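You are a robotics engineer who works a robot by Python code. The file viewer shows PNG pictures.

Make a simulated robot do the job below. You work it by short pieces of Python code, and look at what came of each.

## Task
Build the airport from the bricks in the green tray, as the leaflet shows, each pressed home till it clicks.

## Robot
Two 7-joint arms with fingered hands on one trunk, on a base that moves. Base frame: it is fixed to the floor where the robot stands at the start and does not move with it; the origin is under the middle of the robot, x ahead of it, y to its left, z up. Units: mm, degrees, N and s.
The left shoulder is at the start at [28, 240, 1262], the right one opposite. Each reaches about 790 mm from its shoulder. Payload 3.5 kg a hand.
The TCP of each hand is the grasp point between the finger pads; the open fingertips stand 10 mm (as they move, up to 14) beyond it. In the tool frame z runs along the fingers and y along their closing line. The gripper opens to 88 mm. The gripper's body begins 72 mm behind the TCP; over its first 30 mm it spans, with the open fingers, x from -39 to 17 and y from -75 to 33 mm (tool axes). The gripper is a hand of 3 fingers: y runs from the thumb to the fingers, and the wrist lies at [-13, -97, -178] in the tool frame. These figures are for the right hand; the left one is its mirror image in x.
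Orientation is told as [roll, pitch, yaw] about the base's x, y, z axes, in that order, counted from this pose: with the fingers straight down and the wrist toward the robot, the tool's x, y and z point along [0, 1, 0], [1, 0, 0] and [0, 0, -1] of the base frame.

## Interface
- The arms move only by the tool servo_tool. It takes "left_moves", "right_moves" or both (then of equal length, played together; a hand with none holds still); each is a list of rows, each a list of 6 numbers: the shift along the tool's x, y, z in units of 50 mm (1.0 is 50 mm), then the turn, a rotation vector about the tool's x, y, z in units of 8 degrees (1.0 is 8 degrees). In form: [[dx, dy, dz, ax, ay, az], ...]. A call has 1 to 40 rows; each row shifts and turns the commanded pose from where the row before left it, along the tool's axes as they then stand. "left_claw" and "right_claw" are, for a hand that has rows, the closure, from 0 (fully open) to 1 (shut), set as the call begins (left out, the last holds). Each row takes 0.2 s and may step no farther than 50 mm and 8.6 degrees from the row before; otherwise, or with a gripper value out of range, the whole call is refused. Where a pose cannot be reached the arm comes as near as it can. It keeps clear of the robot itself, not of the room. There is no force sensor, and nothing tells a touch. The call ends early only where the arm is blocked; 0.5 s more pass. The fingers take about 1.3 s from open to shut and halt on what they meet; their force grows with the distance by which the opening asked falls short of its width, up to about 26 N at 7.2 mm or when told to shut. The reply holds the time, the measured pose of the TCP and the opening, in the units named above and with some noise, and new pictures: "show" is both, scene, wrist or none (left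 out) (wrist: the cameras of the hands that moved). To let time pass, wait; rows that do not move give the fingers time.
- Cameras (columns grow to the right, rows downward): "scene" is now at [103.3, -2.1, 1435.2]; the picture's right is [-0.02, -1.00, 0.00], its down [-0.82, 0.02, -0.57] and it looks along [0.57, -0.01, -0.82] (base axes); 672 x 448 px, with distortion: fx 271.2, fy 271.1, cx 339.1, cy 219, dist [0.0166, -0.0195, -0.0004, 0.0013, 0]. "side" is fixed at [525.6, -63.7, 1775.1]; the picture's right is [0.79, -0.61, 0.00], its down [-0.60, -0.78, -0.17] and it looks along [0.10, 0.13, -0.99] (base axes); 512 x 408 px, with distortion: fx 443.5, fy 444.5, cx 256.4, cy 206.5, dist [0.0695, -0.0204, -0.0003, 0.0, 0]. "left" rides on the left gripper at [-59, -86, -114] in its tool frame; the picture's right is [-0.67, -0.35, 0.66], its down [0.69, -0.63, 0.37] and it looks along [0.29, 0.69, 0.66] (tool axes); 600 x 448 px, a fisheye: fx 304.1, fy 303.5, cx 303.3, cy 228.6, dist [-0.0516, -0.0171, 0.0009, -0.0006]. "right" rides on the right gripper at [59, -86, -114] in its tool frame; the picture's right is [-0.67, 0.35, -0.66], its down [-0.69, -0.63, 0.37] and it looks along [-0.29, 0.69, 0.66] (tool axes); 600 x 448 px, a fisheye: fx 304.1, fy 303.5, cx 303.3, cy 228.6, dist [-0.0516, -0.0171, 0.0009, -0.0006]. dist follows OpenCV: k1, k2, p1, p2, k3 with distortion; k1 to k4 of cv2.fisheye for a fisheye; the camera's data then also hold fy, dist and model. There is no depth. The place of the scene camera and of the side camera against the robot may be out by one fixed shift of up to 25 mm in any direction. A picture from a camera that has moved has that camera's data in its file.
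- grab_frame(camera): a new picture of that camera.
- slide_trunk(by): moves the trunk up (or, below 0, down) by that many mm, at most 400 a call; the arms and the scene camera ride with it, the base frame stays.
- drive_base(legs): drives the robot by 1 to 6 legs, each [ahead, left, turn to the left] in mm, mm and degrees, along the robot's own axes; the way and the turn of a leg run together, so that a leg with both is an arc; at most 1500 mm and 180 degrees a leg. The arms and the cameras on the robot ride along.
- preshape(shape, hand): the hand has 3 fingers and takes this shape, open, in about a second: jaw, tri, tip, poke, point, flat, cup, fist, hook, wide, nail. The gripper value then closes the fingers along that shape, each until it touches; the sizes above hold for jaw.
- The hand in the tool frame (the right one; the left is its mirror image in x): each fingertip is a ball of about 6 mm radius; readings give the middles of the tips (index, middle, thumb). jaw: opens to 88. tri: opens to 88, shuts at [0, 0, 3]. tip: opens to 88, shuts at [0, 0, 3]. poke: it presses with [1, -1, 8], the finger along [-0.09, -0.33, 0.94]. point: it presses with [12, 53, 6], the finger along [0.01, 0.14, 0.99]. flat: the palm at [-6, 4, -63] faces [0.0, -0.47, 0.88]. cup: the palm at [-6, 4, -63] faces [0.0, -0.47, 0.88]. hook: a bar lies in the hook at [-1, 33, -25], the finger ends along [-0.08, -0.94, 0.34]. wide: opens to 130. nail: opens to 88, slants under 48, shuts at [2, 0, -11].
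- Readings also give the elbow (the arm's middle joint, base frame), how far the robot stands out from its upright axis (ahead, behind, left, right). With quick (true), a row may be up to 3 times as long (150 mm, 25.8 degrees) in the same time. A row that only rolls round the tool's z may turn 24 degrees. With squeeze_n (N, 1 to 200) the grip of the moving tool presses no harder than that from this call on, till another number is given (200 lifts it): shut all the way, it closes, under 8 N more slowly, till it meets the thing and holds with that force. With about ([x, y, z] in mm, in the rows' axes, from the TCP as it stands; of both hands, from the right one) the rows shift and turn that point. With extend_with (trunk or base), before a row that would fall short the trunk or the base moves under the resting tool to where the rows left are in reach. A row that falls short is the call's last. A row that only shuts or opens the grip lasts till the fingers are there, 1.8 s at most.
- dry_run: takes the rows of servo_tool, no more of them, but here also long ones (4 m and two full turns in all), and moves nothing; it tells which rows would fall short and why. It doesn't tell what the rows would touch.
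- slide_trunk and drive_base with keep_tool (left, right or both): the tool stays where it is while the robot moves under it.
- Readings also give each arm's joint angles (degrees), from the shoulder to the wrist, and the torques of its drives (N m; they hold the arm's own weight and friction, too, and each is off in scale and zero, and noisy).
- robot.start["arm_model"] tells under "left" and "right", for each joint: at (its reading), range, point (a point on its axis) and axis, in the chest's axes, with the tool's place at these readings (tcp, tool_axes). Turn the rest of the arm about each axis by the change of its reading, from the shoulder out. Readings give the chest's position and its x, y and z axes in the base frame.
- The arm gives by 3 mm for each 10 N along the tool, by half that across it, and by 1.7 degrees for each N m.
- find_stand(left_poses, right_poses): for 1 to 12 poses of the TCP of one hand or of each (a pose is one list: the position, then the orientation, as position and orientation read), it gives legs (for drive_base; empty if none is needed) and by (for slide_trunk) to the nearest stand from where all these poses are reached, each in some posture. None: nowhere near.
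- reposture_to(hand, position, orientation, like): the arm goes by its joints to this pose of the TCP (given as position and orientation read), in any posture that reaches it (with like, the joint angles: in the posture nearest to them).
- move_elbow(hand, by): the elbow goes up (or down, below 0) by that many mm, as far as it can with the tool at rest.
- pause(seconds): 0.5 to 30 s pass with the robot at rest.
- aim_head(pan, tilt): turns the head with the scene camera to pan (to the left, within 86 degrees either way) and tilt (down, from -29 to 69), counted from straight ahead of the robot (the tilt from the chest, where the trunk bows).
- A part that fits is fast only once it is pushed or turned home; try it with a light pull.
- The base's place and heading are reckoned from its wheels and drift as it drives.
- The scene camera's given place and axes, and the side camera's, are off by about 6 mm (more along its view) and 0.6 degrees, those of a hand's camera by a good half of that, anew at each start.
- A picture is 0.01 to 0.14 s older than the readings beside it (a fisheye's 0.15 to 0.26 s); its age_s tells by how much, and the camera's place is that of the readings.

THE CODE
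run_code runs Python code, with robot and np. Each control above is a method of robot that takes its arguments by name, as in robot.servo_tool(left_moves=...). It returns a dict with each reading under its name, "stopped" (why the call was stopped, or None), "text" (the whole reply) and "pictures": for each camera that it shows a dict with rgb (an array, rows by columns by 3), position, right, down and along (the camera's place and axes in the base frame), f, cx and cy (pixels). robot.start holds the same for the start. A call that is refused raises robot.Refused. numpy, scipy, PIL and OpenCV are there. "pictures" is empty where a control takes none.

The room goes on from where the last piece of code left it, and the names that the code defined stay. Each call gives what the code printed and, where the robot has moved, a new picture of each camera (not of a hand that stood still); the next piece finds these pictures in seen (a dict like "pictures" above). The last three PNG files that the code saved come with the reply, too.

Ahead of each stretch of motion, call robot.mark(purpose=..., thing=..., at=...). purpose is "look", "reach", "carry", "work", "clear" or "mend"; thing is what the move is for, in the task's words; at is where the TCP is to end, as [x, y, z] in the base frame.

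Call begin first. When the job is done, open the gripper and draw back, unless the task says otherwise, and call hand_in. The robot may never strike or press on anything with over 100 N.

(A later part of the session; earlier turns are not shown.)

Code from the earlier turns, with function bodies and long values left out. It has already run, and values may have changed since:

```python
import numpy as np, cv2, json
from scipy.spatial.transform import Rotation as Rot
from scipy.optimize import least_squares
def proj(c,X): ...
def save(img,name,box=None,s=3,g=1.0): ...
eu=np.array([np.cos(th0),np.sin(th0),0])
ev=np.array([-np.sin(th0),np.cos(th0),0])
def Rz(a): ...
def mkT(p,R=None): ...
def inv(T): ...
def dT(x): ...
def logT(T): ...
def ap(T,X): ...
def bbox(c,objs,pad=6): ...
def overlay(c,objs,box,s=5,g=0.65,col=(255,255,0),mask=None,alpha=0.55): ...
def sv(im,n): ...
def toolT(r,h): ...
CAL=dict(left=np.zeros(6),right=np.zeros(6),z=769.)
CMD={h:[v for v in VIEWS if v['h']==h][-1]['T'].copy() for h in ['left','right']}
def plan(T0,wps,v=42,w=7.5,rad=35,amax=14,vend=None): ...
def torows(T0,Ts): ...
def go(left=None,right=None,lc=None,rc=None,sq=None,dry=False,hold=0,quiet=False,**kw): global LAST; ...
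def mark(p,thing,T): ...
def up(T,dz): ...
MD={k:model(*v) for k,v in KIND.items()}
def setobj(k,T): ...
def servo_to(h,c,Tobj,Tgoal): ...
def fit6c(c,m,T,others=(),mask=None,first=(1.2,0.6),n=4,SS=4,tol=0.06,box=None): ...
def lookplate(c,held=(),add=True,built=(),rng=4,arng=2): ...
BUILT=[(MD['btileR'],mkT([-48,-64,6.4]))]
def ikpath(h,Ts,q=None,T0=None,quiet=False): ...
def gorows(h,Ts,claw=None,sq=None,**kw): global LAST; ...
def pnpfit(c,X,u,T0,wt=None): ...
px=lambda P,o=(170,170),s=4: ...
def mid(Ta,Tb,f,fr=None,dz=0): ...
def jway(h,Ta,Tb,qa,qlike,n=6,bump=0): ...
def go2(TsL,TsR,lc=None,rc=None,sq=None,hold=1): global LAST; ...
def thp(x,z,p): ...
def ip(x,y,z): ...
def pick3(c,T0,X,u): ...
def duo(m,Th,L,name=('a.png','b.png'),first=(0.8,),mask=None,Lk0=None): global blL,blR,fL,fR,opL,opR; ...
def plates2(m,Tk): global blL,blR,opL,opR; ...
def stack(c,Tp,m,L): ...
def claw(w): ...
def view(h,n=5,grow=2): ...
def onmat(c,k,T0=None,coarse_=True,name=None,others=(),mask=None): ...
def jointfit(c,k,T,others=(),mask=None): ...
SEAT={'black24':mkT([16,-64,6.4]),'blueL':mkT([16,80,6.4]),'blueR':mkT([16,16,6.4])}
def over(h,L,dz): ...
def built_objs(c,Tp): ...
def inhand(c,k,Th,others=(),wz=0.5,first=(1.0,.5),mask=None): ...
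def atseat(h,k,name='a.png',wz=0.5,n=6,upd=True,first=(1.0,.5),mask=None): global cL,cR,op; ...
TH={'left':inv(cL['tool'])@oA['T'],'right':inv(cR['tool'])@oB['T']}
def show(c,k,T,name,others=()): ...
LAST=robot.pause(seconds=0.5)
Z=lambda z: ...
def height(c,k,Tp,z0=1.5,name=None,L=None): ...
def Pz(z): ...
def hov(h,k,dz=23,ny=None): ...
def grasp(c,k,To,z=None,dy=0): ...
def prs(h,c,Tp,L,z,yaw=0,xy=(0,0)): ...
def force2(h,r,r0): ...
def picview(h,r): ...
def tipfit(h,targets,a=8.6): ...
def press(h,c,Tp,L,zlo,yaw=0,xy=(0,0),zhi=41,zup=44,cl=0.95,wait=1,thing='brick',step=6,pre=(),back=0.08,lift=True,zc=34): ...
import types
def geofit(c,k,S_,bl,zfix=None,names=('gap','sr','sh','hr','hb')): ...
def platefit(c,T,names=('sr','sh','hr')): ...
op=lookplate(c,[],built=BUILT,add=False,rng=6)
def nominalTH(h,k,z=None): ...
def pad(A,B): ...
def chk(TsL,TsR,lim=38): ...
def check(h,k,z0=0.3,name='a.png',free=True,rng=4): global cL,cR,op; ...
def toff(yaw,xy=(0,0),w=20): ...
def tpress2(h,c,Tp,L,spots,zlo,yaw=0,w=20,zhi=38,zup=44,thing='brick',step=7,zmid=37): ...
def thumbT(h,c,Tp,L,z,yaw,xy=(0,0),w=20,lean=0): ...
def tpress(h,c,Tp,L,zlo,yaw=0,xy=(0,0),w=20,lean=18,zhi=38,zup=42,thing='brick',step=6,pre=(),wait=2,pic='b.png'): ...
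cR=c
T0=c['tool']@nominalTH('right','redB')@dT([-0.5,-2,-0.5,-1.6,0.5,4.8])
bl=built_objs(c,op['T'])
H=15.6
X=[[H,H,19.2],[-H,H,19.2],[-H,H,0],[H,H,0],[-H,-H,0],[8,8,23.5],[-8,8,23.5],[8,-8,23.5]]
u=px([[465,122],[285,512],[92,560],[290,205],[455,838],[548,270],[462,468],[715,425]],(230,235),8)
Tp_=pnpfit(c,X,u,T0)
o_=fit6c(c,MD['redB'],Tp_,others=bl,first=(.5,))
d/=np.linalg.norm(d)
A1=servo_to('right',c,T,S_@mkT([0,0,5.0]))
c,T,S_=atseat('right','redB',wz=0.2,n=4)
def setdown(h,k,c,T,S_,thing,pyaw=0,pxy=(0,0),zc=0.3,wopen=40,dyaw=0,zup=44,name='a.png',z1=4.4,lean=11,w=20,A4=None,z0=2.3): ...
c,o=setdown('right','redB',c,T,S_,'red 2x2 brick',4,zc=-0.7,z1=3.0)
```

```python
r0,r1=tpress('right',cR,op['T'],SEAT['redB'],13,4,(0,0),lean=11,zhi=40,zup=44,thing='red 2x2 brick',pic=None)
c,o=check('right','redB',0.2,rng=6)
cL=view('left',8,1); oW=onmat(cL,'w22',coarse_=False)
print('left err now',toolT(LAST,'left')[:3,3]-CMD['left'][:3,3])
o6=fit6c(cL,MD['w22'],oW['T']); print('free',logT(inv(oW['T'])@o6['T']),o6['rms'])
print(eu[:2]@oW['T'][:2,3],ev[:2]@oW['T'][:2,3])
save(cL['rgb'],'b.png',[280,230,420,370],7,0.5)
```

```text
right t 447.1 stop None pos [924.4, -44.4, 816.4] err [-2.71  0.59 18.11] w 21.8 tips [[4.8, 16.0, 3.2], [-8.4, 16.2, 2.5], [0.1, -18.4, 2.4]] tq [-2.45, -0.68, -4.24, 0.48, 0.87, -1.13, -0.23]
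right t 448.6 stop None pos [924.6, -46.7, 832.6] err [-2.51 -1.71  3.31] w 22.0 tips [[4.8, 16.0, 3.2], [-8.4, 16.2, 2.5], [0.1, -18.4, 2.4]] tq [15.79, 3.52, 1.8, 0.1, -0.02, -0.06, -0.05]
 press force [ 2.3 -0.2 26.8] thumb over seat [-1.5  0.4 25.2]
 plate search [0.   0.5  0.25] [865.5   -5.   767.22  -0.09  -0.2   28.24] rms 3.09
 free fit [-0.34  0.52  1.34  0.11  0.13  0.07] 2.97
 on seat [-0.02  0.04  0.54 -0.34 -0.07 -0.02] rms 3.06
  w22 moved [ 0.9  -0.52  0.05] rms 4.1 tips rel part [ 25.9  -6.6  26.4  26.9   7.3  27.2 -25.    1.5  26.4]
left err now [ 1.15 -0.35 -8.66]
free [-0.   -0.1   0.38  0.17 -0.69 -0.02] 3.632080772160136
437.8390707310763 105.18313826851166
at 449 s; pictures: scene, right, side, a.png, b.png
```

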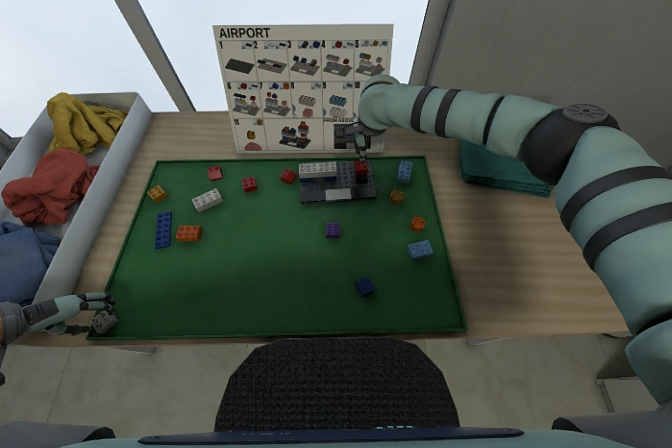

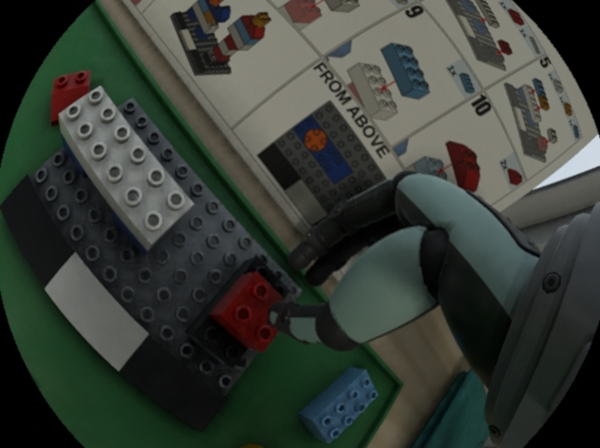

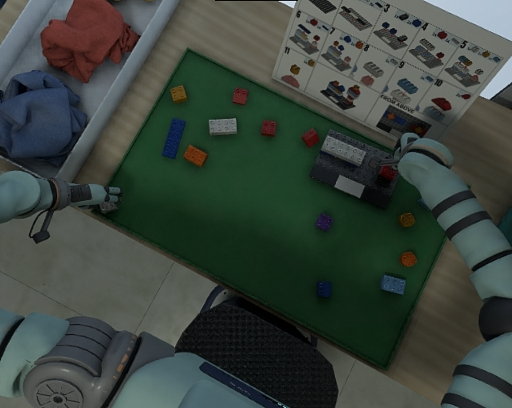

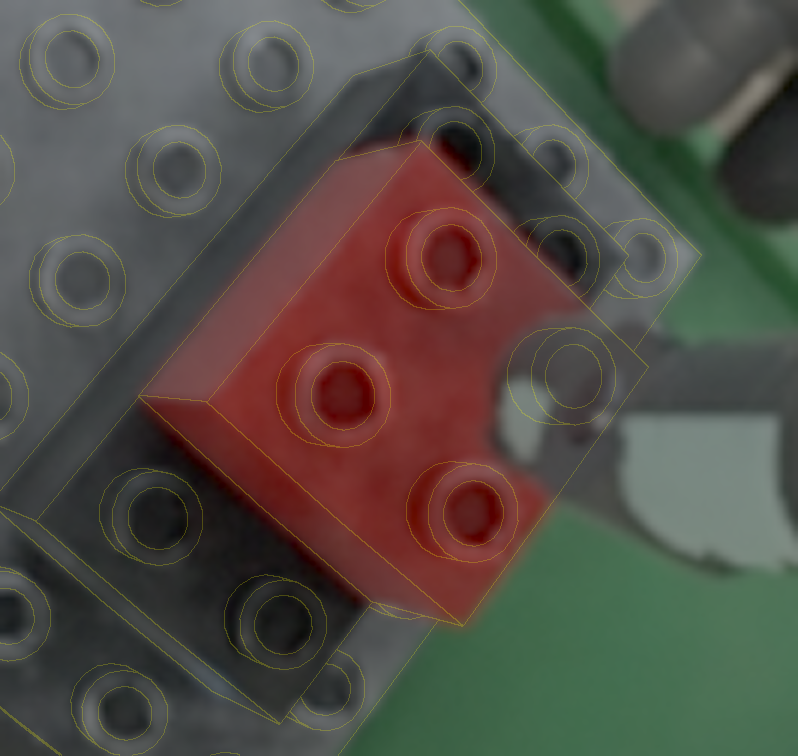

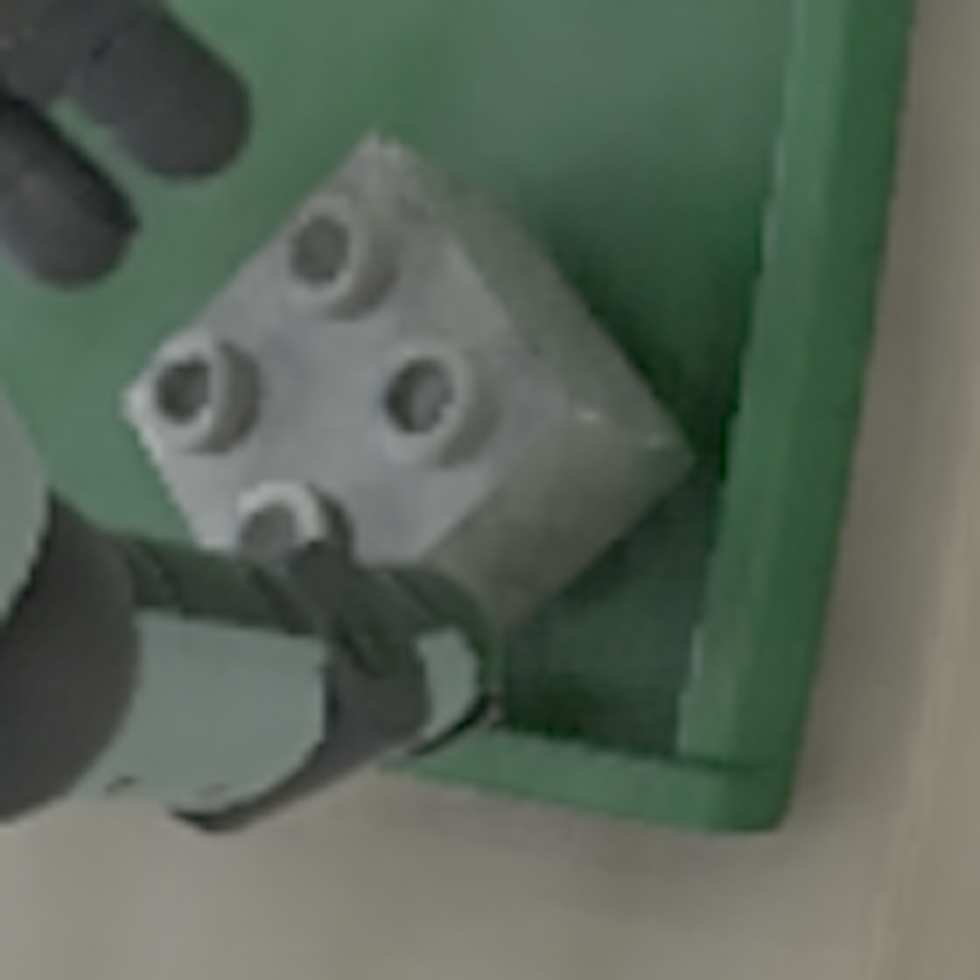

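```python
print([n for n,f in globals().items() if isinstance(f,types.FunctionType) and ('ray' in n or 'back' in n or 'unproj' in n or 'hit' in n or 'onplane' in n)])
def backz(c,uv,z):
    s=least_squares(lambda p:proj(c,np.array([[p[0],p[1],z]]))[0]-uv,oW['T'][:2,3]); return np.array([*s.x,z])
pts={'near inner top':[[790,0],[735,400],[680,740]],'near outer top':[[838,0],[775,500]],'near outer bottom':[[915,0],[850,480],[795,790]],'left inner top':[[500,730],[675,760]],'left outer':[[400,775],[700,828]]}
for n,P_ in pts.items():
    for z in (0-4,0,4,8,12):
        Q=[backz(cL,q,CAL['z']+z) for q in px(P_,(280,230),7)]
        print(n,z,[(round(eu[:2]@q[:2],1),round(ev[:2]@q[:2],1)) for q in Q])
```

```text
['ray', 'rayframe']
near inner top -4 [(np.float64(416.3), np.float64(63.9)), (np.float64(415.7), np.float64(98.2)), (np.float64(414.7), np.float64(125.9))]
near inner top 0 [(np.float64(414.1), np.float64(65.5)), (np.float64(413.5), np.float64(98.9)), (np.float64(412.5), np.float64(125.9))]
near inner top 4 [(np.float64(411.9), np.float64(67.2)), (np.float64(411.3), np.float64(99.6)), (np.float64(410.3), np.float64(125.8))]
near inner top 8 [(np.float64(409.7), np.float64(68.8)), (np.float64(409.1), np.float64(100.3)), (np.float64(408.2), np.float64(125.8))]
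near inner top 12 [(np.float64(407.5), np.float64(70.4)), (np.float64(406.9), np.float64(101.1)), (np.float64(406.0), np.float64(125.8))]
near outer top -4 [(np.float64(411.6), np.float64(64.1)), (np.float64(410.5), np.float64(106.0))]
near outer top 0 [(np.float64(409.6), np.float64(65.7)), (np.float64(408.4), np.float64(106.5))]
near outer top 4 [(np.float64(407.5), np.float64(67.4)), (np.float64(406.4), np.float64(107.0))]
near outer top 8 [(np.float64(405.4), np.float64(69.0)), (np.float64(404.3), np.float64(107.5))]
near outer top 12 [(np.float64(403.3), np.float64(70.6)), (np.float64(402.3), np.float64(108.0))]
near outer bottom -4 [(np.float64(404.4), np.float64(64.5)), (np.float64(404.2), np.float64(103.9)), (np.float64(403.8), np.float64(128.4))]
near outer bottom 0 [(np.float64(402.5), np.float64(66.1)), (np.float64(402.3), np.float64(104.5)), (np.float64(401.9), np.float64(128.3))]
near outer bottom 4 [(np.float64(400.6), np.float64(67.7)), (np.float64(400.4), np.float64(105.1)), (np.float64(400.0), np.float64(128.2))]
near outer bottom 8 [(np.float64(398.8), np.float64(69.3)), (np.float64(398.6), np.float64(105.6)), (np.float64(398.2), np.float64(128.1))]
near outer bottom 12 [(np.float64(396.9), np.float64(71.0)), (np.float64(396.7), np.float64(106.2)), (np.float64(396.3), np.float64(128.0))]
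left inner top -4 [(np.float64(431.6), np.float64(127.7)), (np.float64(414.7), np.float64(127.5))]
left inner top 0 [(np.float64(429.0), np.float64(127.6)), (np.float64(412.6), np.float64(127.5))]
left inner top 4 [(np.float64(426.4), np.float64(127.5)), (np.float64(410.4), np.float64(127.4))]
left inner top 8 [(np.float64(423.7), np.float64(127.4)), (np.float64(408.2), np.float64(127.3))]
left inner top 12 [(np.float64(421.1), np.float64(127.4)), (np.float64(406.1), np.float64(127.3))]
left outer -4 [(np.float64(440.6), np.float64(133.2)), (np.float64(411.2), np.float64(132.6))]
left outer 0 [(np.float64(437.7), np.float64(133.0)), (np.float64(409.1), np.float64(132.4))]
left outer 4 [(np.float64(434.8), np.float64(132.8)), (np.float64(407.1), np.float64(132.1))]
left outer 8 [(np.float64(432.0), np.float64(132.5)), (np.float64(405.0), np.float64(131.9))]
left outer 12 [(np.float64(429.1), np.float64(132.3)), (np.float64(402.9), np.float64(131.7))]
at 449 s; pictures: none, as the robot has not moved
```

```python
BUILT.append((MD['redB'],SEAT['redB'])); setobj('w22',oW['T'])
TH['left']=nominalTH('left','w22')
HL=over('left',SEAT['w22'],10); U=up(CMD['left'],25)
print([(j['range']) for j in robot.start['arm_model']['left']['joints']] if 'joints' in robot.start['arm_model']['left'] else robot.start['arm_model']['left'].keys())
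go(left=[U,mid(U,HL,.5,dz=20),mid(U,HL,.9,dz=15),HL],dry=True)
W,qb,e=jway('left',U,HL,np.array(LAST['left_joint angles']),np.array([75,30,-90,85,55,-65,110.]),n=6,bump=30); print(qb.round(),e,[np.round(T_[:3,3]) for T_ in W])
W2,qb,e=jway('left',U,HL,np.array([69,105,-128,119,16,17,23.]),np.array([75,30,-90,85,55,-65,110.]),n=6,bump=50); print(qb.round(),e,[np.round(T_[:3,3]) for T_ in W2])
go(left=[U]+W2,dry=True)
```

```text
dict_keys(['at', 'range', 'point', 'axis', 'slides', 'tcp', 'tool_axes'])
left hand would fall short: row 17, 18, 19 (row 17: the arm would meet the robot's body; short by 14.0 mm and 1.0 degrees; the last pose is in reach with the trunk moved by -150.0 mm; with extend_with the robot looks for a place from which the rows are in reach)
left fingertips at the last pose, as now bent (base frame): [[936.0, -50.0, 831.0], [930.0, -37.0, 831.0], [887.0, -66.0, 831.0]]
[ 86.   8. -87.  53.  68. -69.  98.] 0.03690708395980724 [array([364., 285., 790.]), array([442., 233., 732.]), array([566., 140., 700.]), array([686.,  40., 705.]), array([794., -26., 740.]), array([911., -55., 835.])]
[ 86.   8. -87.  53.  68. -69.  98.] 0.03690708395980724 [array([473., 336., 831.]), array([613., 344., 844.]), array([746., 300., 858.]), array([849., 210., 864.]), array([907.,  87., 856.]), array([911., -55., 835.])]
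left hand would fall short: row 20, 21, 22, 23 (row 20: the arm would meet the other arm; short by 26.0 mm and 2.0 degrees; the last pose is in reach with the trunk moved by -150.0 mm; with extend_with the robot looks for a place from which the rows are in reach)
left fingertips at the last pose, as now bent (base frame): [[936.0, -50.0, 830.0], [930.0, -37.0, 831.0], [887.0, -66.0, 831.0]]
at 449 s; pictures: scene, side
```

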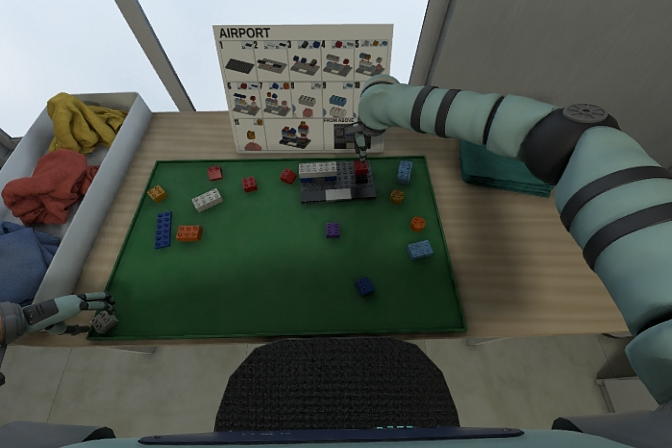

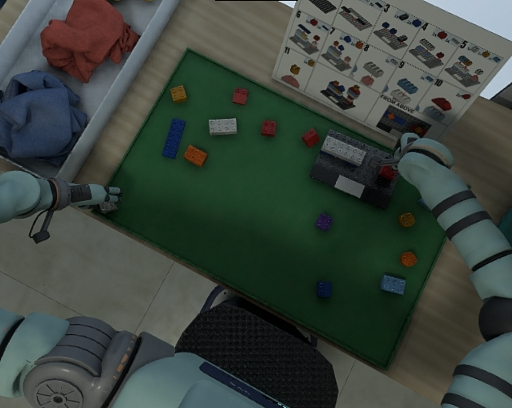

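```python
print(robot.start['arm_model']['left']['range'])
HR=hov('right','lb23',21)
TsR=plan(CMD['right'],[mid(CMD['right'],HR,.25,dz=10),mid(CMD['right'],HR,.8,dz=14),HR])
for a_ in (0,-90):
    HL=over('left',SEAT['w22']@mkT([0,0,0],Rz(a_)),10)
    for nm,W in (('straight',[U,mid(U,HL,.5,dz=20),mid(U,HL,.9,dz=15),HL]),('arc',[U]+jway('left',U,HL,np.array([69,105,-128,119,16,17,23.]),np.array([85,30,-110,80,55,-45,60.]),n=6,bump=50)[0])):
        TsL=plan(CMD['left'],W); A,B=pad(TsL,TsR)
        r_=robot.dry_run(left_moves=torows(CMD['left'],A),right_moves=torows(CMD['right'],B)); print(a_,nm,len(A),r_['text'].split('\n')[0], [k for k in r_.keys()] if a_==0 and nm=='straight' else '')
        ikpath('left',W)
```

```text
[[-66.0, 170.0], [-23.0, 147.0], [-147.0, 147.0], [2.0, 144.0], [-164.0, 164.0], [-164.0, 164.0], [-172.0, 172.0]]
0 straight 19 every row is in reach ['stopped', 'text', 'every row is in reach', 'left fingertips at the last pose, as now bent (base frame)', 'right fingertips at the last pose, as now bent (base frame)', 'pictures']
left q [-63. 144.  50. 121. 161.  23. -32.] e 311.0 max 311.0 elbow uvz [ 432.   75. 1288.] wrist [ 563. -101. 1103.]
0 arc 23 every row is in reach 
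left q [ 70.   3. -55.  53.  44. -82.  86.] e 0.2 max 0.2 elbow uvz [ 530. -192. 1035.] wrist [ 708. -416. 1013.]
-90 straight 19 left hand would fall short: row 18, 19 (row 18: the arm is stretched; short by 3.0 mm and 0.0 degrees; the last pose is in reach with the trunk moved by -150.0 mm; with extend_with the robot looks for a place from which the rows are in reach) 
left q [-63. 144.  58. 117. 161.  -7. -80.] e 301.0 max 301.0 elbow uvz [ 433.   72. 1291.] wrist [ 587. -115. 1137.]
-90 arc 27 left hand would fall short: row 25, 26 (row 25: the arm is stretched; short by 25.0 mm and 4.0 degrees; the last pose is in reach with the trunk moved by -150.0 mm; with extend_with the robot looks for a place from which the rows are in reach) 
left q [ 84.  -4. -42.   5. 112. -76. -60.] e 22.8 max 22.8 elbow uvz [ 538. -244. 1101.] wrist [ 796. -333. 1011.]
at 449 s; pictures: scene, side
```

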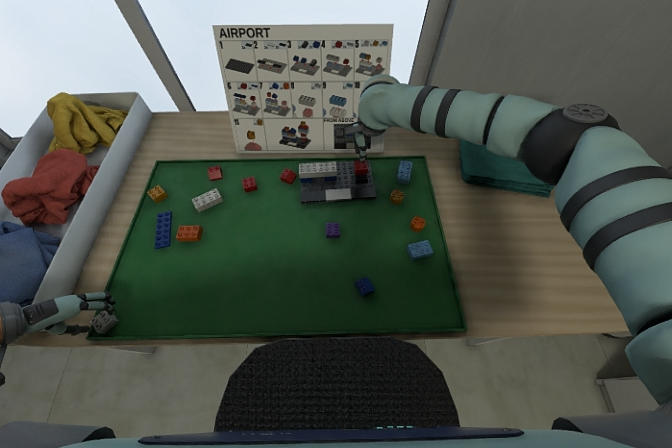

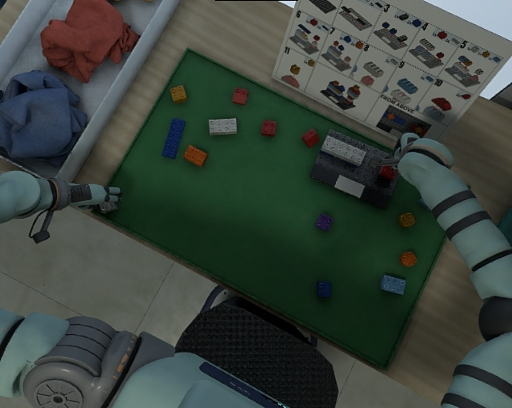

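```python
GL=grasp(cL,'w22',oW['T']@mkT([1.0,0,0]),z=15.0)
TsL=[CMD['left']]*5+plan(CMD['left'],[up(GL,9),GL],rad=4,amax=6)
assert chk(TsL,TsR)
mark('reach','white 2x2 brick',GL)
r=go2(TsL,TsR,rc=claw(44),hold=2)
cL=view('left',6,1); oW=onmat(cL,'w22',coarse_=False,name='a.png')
cR=view('right',6,1); oB=onmat(cR,'lb23',name='b.png')
```

```text
clear [519. 517. 516. 518. 523. 531. 543. 555. 564. 567.]
['every row is in reach', 'left fingertips at the last pose, as now bent (base frame): [[375.0, 262.0, 778.0], [380.0, 275.0, 779.0], [329.0, 285.0, 779.0]]', 'right fingertips at the last pose, as now bent (base frame): [[766.0, -245.0, 801.0], [775.0, -255.0, 801.0], [745.0, -271.0, 802.0]]']
left minz [30. 30. 30. 30. 30. 26. 17. 14. 14. 14.]
right minz [44. 46. 48. 48. 47. 45. 42. 35. 29. 27.]
left t 451.7 stop None pos [353.6, 275.5, 781.1] err [ 0.22 -1.03 -8.66] w 34.1 elb [99.1, 239.7, 1178.3] q [-47.0, 89.5, 2.0, 107.7, 152.2, -27.9, -89.0]
right t 451.7 stop None pos [758.4, -259.0, 804.2] err [ 0.56 -1.43  2.64] w 43.2 elb [748.5, -587.4, 1111.9] q [58.4, 70.9, -89.5, 132.5, 31.9, -65.9, 103.2]
  w22 moved [-0.98 -0.04 -0.13] rms 4.4 tips rel part [ 26.4  -9.   12.1  27.3   4.8  12.8 -24.6  -1.   12.3]
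  lb23 moved [-0.07 -0.    0.08] rms 2.9 tips rel part [ 28.3   6.9  34.5  29.5  -6.5  34.9 -28.   -2.1  35.9]
at 452 s; pictures: scene, right, left, side, a.png, b.png
```

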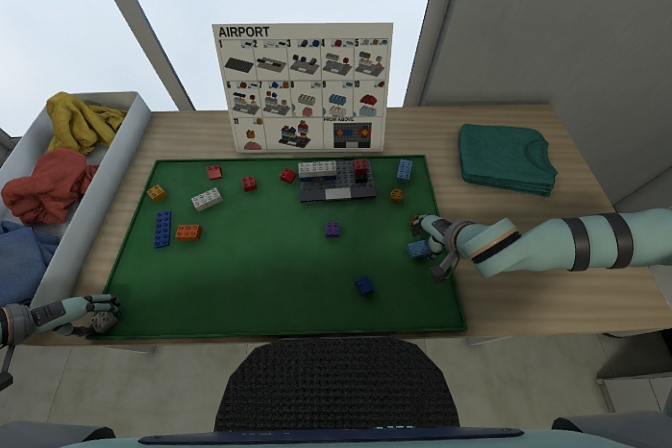

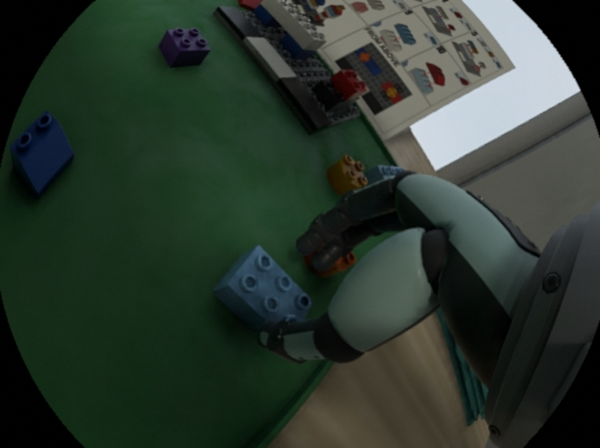

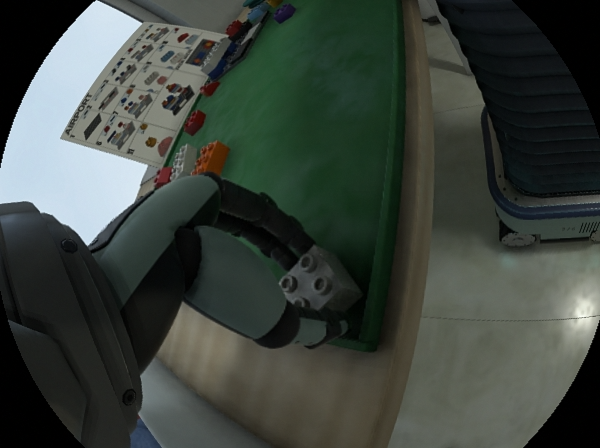

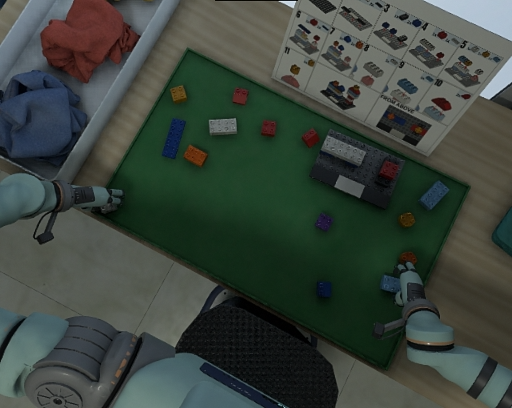

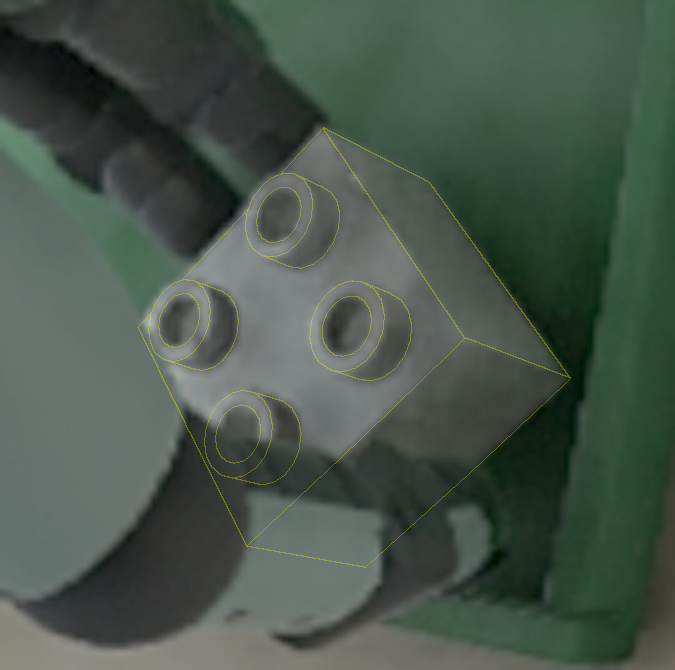

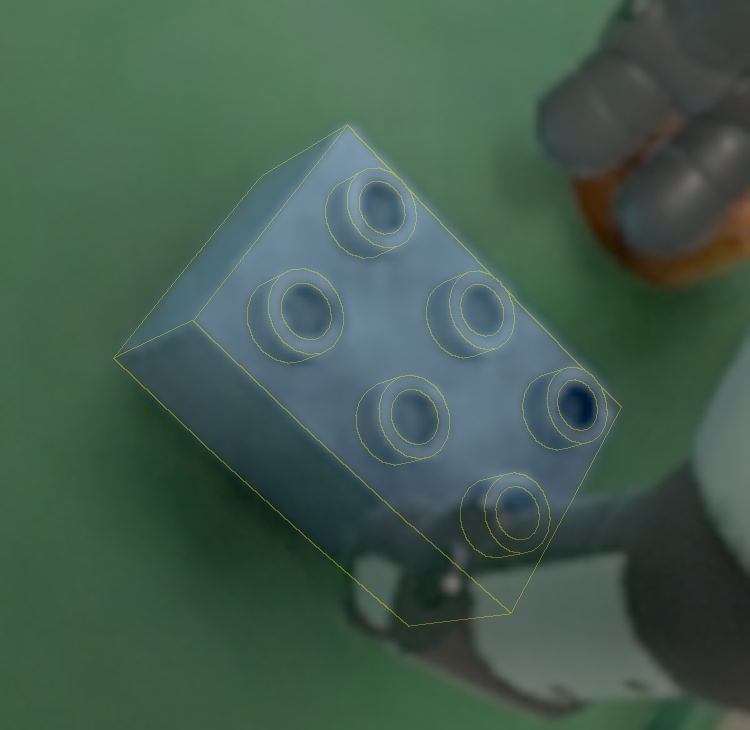

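```python
setobj('lb23',oB['T']); GR=grasp(cR,'lb23',oB['T'],z=13.5,dy=-8)
mark('reach','white 2x2 brick',CMD['left'])
r=go2([CMD['left']]*5,plan(CMD['right'],[up(GR,11),GR],rad=5,amax=8),lc=claw(14),sq=200,hold=1); print(r['left_fingertips'])
HL=over('left',SEAT['w22'],10)
mark('carry','white 2x2 brick',HL)
U=up(CMD['left'],26)
r=go(left=[U],v=14,amax=8,hold=2)
cL=view('left',3,1); TH['left']=nominalTH('left','w22',15)
def refit(c,k,Th,others=(),tries=((0,0,0,0,0,0),(0,0,0,0,0,5),(0,0,0,0,0,-5),(0,0,-3.5,0,0,0))):
    T0=c['tool']@Th; cands=[fit6c(c,MD[k],T0@dT(x_),others=others,first=(1.2,.6)) for x_ in tries]
    b_=min(cands,key=lambda o:o['rms']); print(' refit',logT(inv(T0)@b_['T']),[round(o['rms'],1) for o in cands],'tips',ap(inv(b_['T'])@c['tool'],LAST[c['h']+'_fingertips']).ravel().round(1)); return b_['T']
Tw_=refit(cL,'w22',TH['left']); TH['left']=inv(cL['tool'])@Tw_; show(cL,'w22',Tw_,'a.png')
```

```text
left t 452.9 stop None pos [353.5, 275.6, 781.0] err [ 0.12 -0.93 -8.76] w 20.9 elb [99.1, 239.7, 1178.3] q [-47.0, 89.5, 2.0, 107.7, 152.2, -27.9, -89.0]
right t 452.9 stop None pos [761.1, -263.6, 778.7] err [-0.58 -0.73  1.67] w 43.2 elb [743.5, -587.9, 1095.7] q [54.8, 69.4, -89.7, 128.9, 26.5, -63.3, 103.1]
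[[-4.3, 18.8, 4.1], [10.0, 18.8, 2.8], [-0.3, -19.1, 2.2]]
left n 6 t 454.3 stop None pos [354.0, 275.7, 807.4] err [ 0.62 -0.83 -8.36] [ 0.09 -0.89 -0.09] w 21.0 tips [[-4.3, 18.8, 4.1], [10.0, 18.8, 2.8], [-0.3, -19.1, 2.2]] elb [88.4, 226.1, 1190.8] q [-54.1, 87.3, 13.0, 110.0, 145.3, -31.6, -79.8] tq [-0.22, 7.52, 3.31, 1.03, 0.1, 0.07, -0.04] chest z 1167.9
 refit [ 0.6   1.96 -0.08  0.78  0.54 -0.95] [np.float64(3.3), np.float64(3.4), np.float64(3.4), np.float64(6.4)] tips [ 18.3  -8.2  11.3  19.    6.1  12.4 -19.4  -2.3  12.7]
at 454 s; pictures: scene, right, left, side, a.png
```

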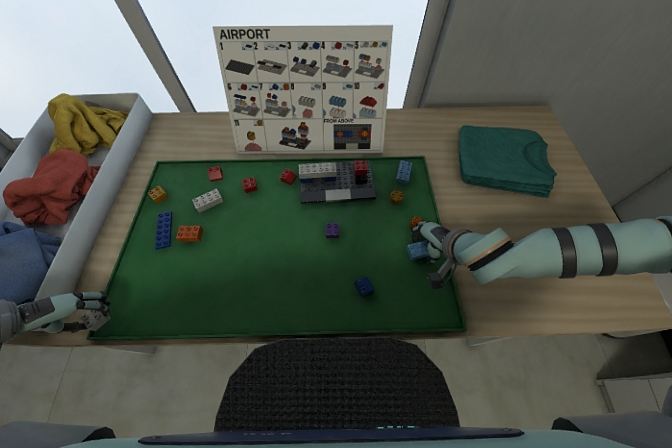

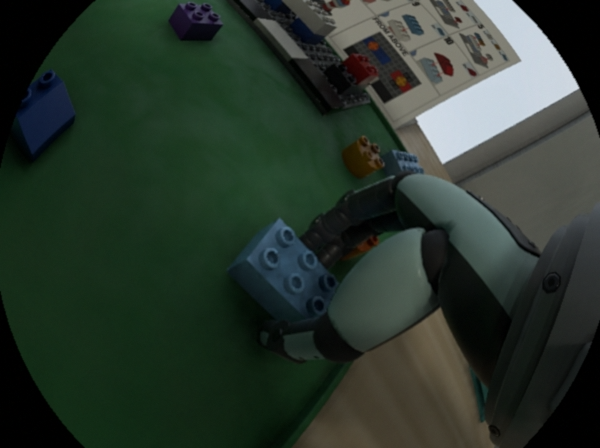

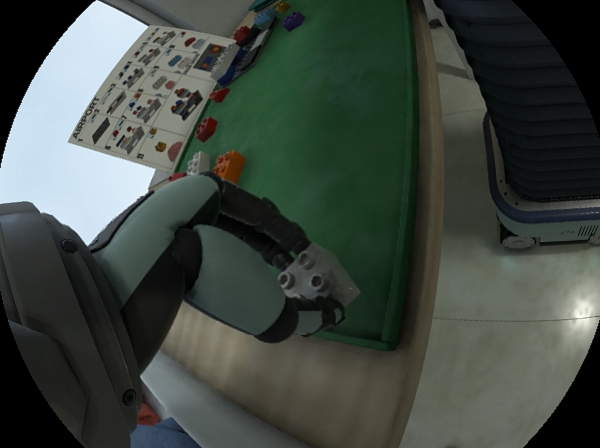

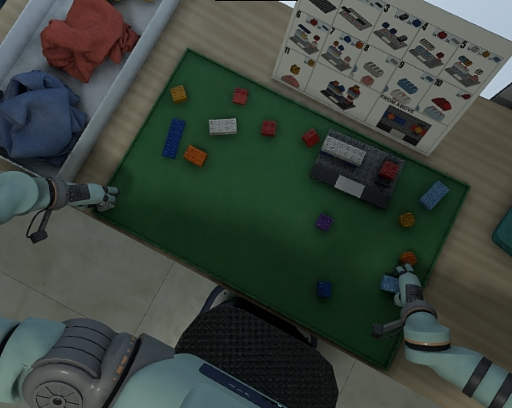

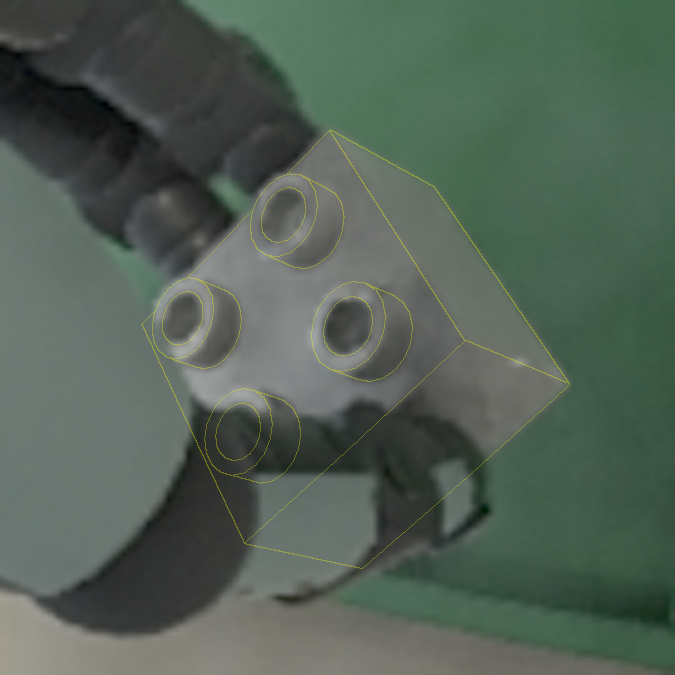

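```python
def cmdfor(h,Tw,off):  # commanded pose for a true pose, with the hand's usual offset there
    T_=Tw.copy(); T_[:3,3]-=np.array(off); return T_
HL=cmdfor('left',over('left',SEAT['w22'],11),(-1,-1,0))
U=CMD['left']; W1=mid(U,HL,.33,dz=16); W1[:3,3]+=[30,50,0]; W2=mid(U,HL,.66,dz=22); W2[:3,3]+=[30,45,0]; W3=mid(U,HL,.92,dz=14)
TsL=plan(U,[W1,W2,W3,HL],v=45,amax=14,vend=11)
print([round(ap(T_@TH['left'],[0,0,0])[2]-CAL['z']) for T_ in TsL])
assert chk(TsL,[CMD['right']])
mark('carry','white 2x2 brick',HL)
r=gorows('left',TsL+[HL]*2); print(r['left_joint angles'],r['left_elbow'])
def atseat(h,k,name='a.png',n=4,tries=((0,0,0,0,0,0),),L=None,rng=4):
    global op,cL,cR
    c=view(h,n,1)
    op=lookplate(c,[(MD[k],c['tool']@TH[h])],built=BUILT,add=False,rng=rng); S_=op['T']@(SEAT[k] if L is None else L)
    if op['rms']<6.5: setobj('plate',op['T'])
    bl=built_objs(c,op['T']); T=refit(c,k,TH[h],bl,tries)
    # depth from one view is weak: keep half of the old place along the ray
    T0=c['tool']@TH[h]; cen=lambda T:ap(T,[0,0,10.]); d=cen(T)-c['position']; d/=np.linalg.norm(d); yt=c['tool'][:3,1]
    e=(cen(T0)-cen(T))@yt; T=T.copy(); T[:3,3]+=d*np.clip(0.5*e/(d@yt),-1.2,1.2)
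    print(' rel seat',logT(inv(S_)@T),'| by hold',logT(inv(S_)@T0)); TH[h]=inv(c['tool'])@T
    b=bbox(c,[(MD[k],T),(MD[k],S_)],22); sv(overlay(c,bl+[(MD[k],T)],b,int(900/max(b[2]-b[0],b[3]-b[1])),alpha=.25,g=0.55),name)
    if h=='left': cL=c
    else: cR=c
    return c,T,S_
TR4=((0,0,0,0,0,0),(0,0,0,0,0,5),(0,0,0,0,0,-5),(0,0,-3.5,0,0,0))
c,T,S_=atseat('left','w22',tries=TR4)
```

```text
[36, 38, 42, 46, 50, 55, 58, 61, 64, 66, 69, 70, 70, 69, 69, 66, 62, 57, 56]
clear [559. 545. 525. 503. 484. 460. 426. 389. 354. 321. 292. 258. 218. 179. 146. 124. 116. 115. 116.]
['every row is in reach', 'left fingertips at the last pose, as now bent (base frame): [[931.0, -52.0, 832.0], [925.0, -39.0, 833.0], [895.0, -65.0, 832.0]]', 'right fingertips at the last pose, as now bent (base frame): [[778.0, -242.0, 776.0], [788.0, -253.0, 776.0], [740.0, -284.0, 777.0]]']
left minz [41. 43. 47. 52. 56. 60. 64. 67. 69. 72. 74. 76. 76. 75. 74. 71. 67. 63. 61.]
right minz [2. 2. 2. 2. 2. 2. 2. 2. 2. 2. 2. 2. 2. 2. 2. 2. 2. 2. 2.]
left t 459.9 stop None pos [911.3, -56.6, 836.1] err [-0.69 -1.09 -0.88] w 22.0 tips [[-5.5, 19.1, 4.1], [9.1, 19.0, 2.9], [-0.4, -19.3, 2.3]] tq [13.89, 1.66, 2.82, 5.09, -0.31, 0.22, -0.05]
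[68.1, 3.2, -52.2, 56.8, 41.1, -84.5, 87.5] [555.4, 50.6, 1022.8]
 plate search [1.  1.5 0. ] [865.52  -3.52 766.24   0.21  -0.32  28.22] rms 4.7
 refit [-0.8  -1.26  0.63  0.14  0.85 -3.  ] [np.float64(4.7), np.float64(4.6), np.float64(4.7), np.float64(4.6)] tips [ 19.6  -7.1  11.   19.4   7.5  11.9 -18.9  -2.   11.7]
 rel seat [ 0.34 -2.4   9.68 -0.07  0.35 -3.03] | by hold [ 0.84 -1.33  9.45 -0.22 -0.49 -0.03]
at 460 s; pictures: scene, left, side, a.png
```

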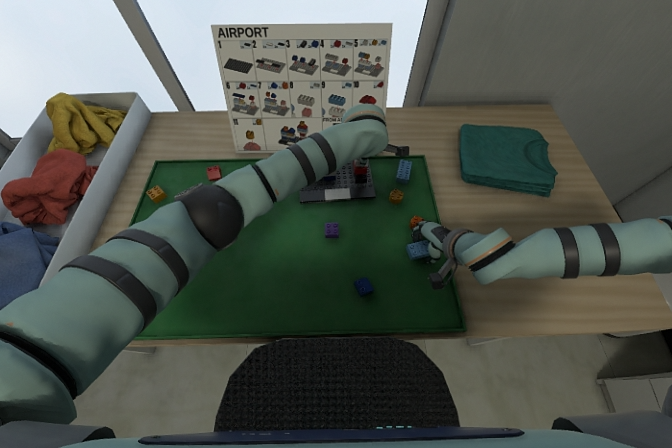

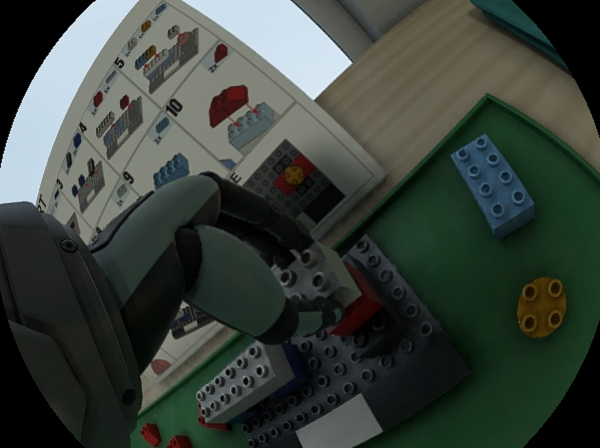

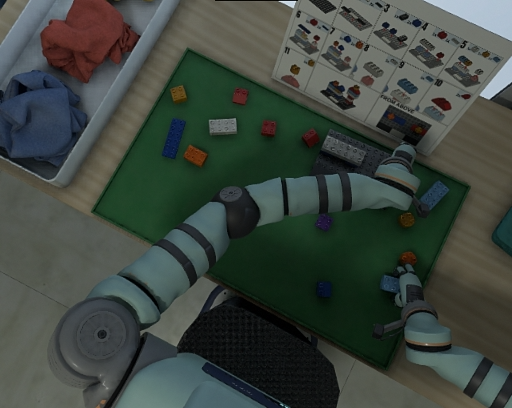

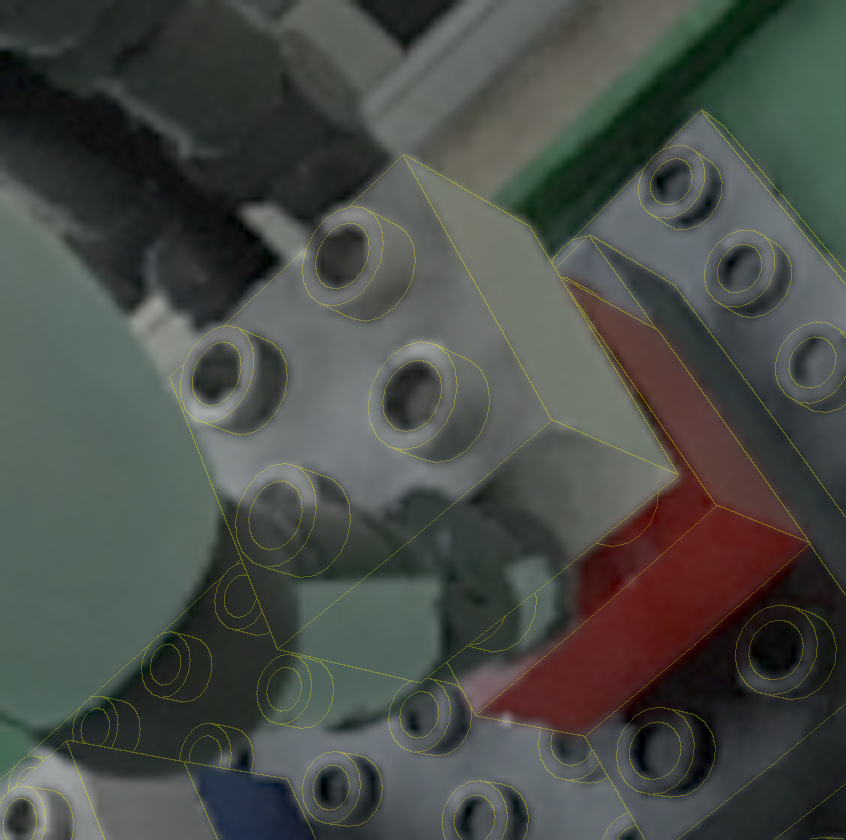

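```python
def approach(h,k,c,T,S_,thing,z=5.9,**kw):
    A1=servo_to(h,c,T,S_@mkT([0,0,z])); mark('carry',thing,A1)
    n=2 if np.degrees(Rot.from_matrix(A1[:3,:3]@CMD[h][:3,:3].T).magnitude())<8 else 3
    r=gorows(h,[mid(CMD[h],A1,(i+1)/n) for i in range(n)]+[A1])
    return atseat(h,k,**kw)
c,T,S_=approach('left','w22',c,T,S_,'white 2x2 brick')
```

```text
left t 460.6 stop None pos [911.2, -54.6, 831.2] err [ 0.62 -1.05 -2.  ] w 22.0 tips [[-5.5, 19.1, 4.1], [9.1, 19.0, 2.9], [-1.0, -19.1, 1.6]] tq [13.96, 1.53, 2.57, 5.2, -0.38, 0.05, -0.01]
 PLATE MOVED [-1.08 -1.09 -0.86  0.09 -0.15  1.02]
 plate search [-1.   -2.    1.25] [865.09  -5.   765.2    0.12  -0.13  29.24] rms 4.88
 refit [-0.33 -0.21  0.45  0.11 -0.03 -0.03] [np.float64(4.6)] tips [ 19.6  -7.1  10.9  19.5   7.5  11.9 -18.6  -2.6  12.4]
 rel seat [ 0.38 -0.4   6.65  0.09 -0.16 -0.98] | by hold [ 0.54 -0.3   6.43 -0.02 -0.13 -0.94]
at 461 s; pictures: scene, left, side, a.png
```

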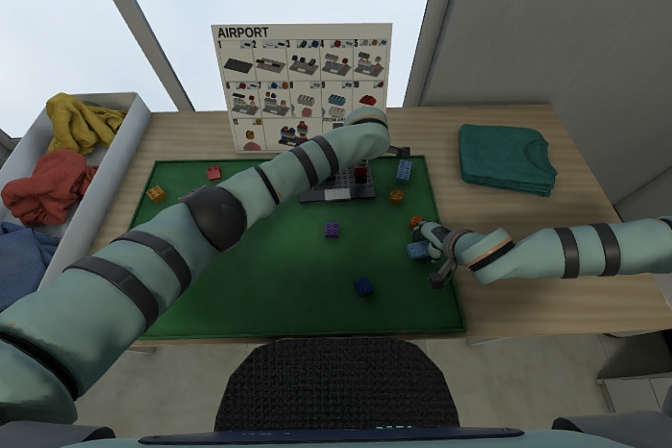

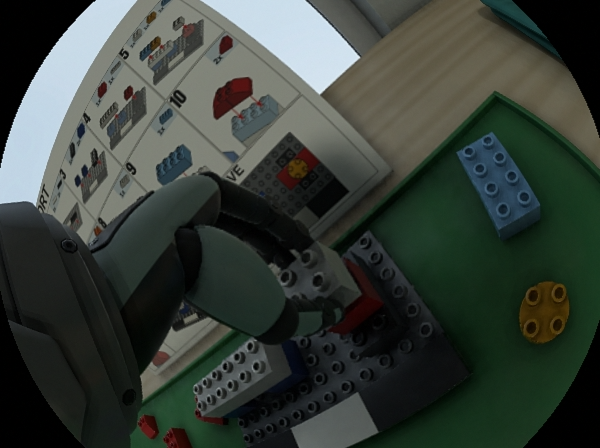

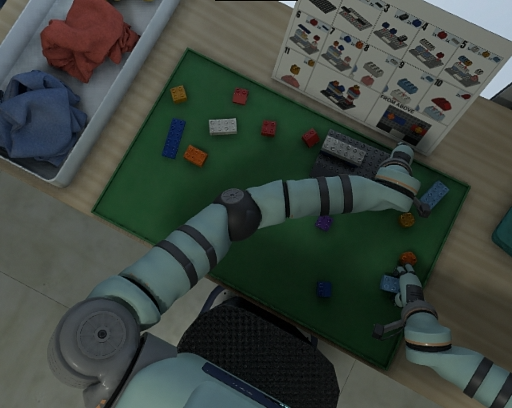

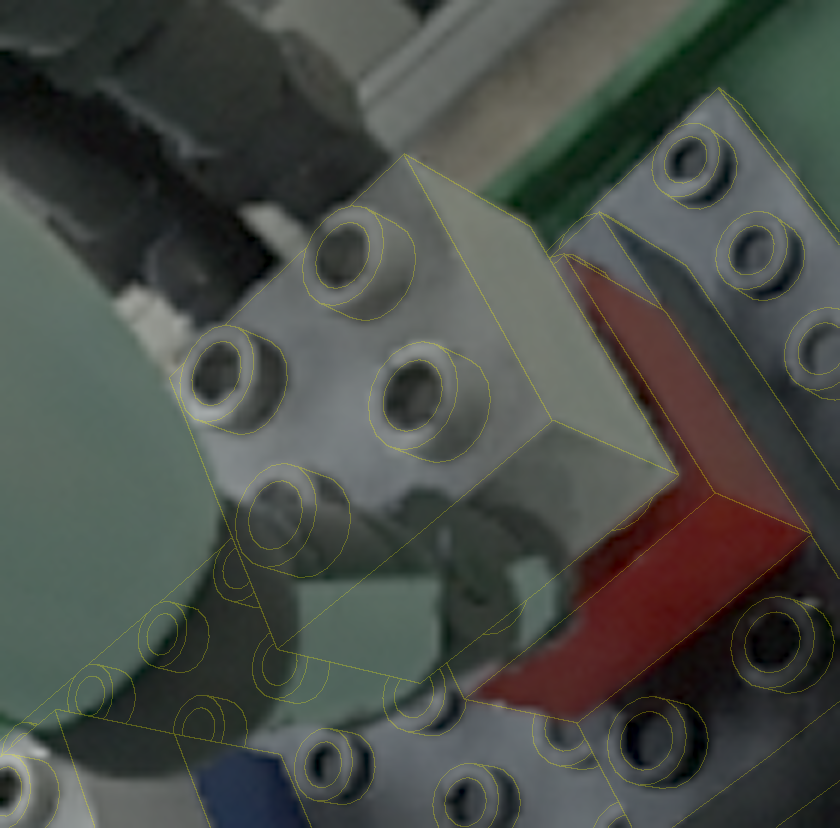

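```python
A4=prs('left',c,op['T'],SEAT['w22'],46,-8,(-4,8))
c,o=setdown('left','w22',c,T,S_,'white 2x2 brick',A4=A4,zc=-0.3,wopen=44)
```

```text
left t 461.4 stop None pos [910.5, -54.5, 829.8] err [ 0.39 -1.19  3.54] w 22.1 tips [[-5.5, 19.1, 4.1], [9.1, 19.0, 2.9], [-0.3, -18.9, 2.3]] tq [9.24, -0.26, 1.13, 1.61, 0.55, 0.17, -0.13]
left t 463.3 stop None pos [901.5, -49.2, 857.0] err [-0.14 -2.16 -0.88] w 44.3 tips [[-5.5, 28.2, 3.3], [8.5, 28.1, 2.6], [0.1, -28.3, 1.4]] tq [14.61, 1.78, 3.02, 4.45, -0.26, 0.24, -0.04]
 set force [-1.4  1.7 11.9]
 PLATE MOVED [ 0.95 -0.25  0.02  0.08 -0.21 -1.27]
 plate search [ 1.5  -0.5  -1.25] [866.04  -4.75 766.08   0.13  -0.18  27.97] rms 3.98
 free fit [-0.46  0.63  4.76 -1.31  0.94  1.31] 4.73
 on seat [-0.04  0.1   4.64 -2.77 -0.03  0.43] rms 5.42
at 463 s; pictures: scene, left, side, a.png
```

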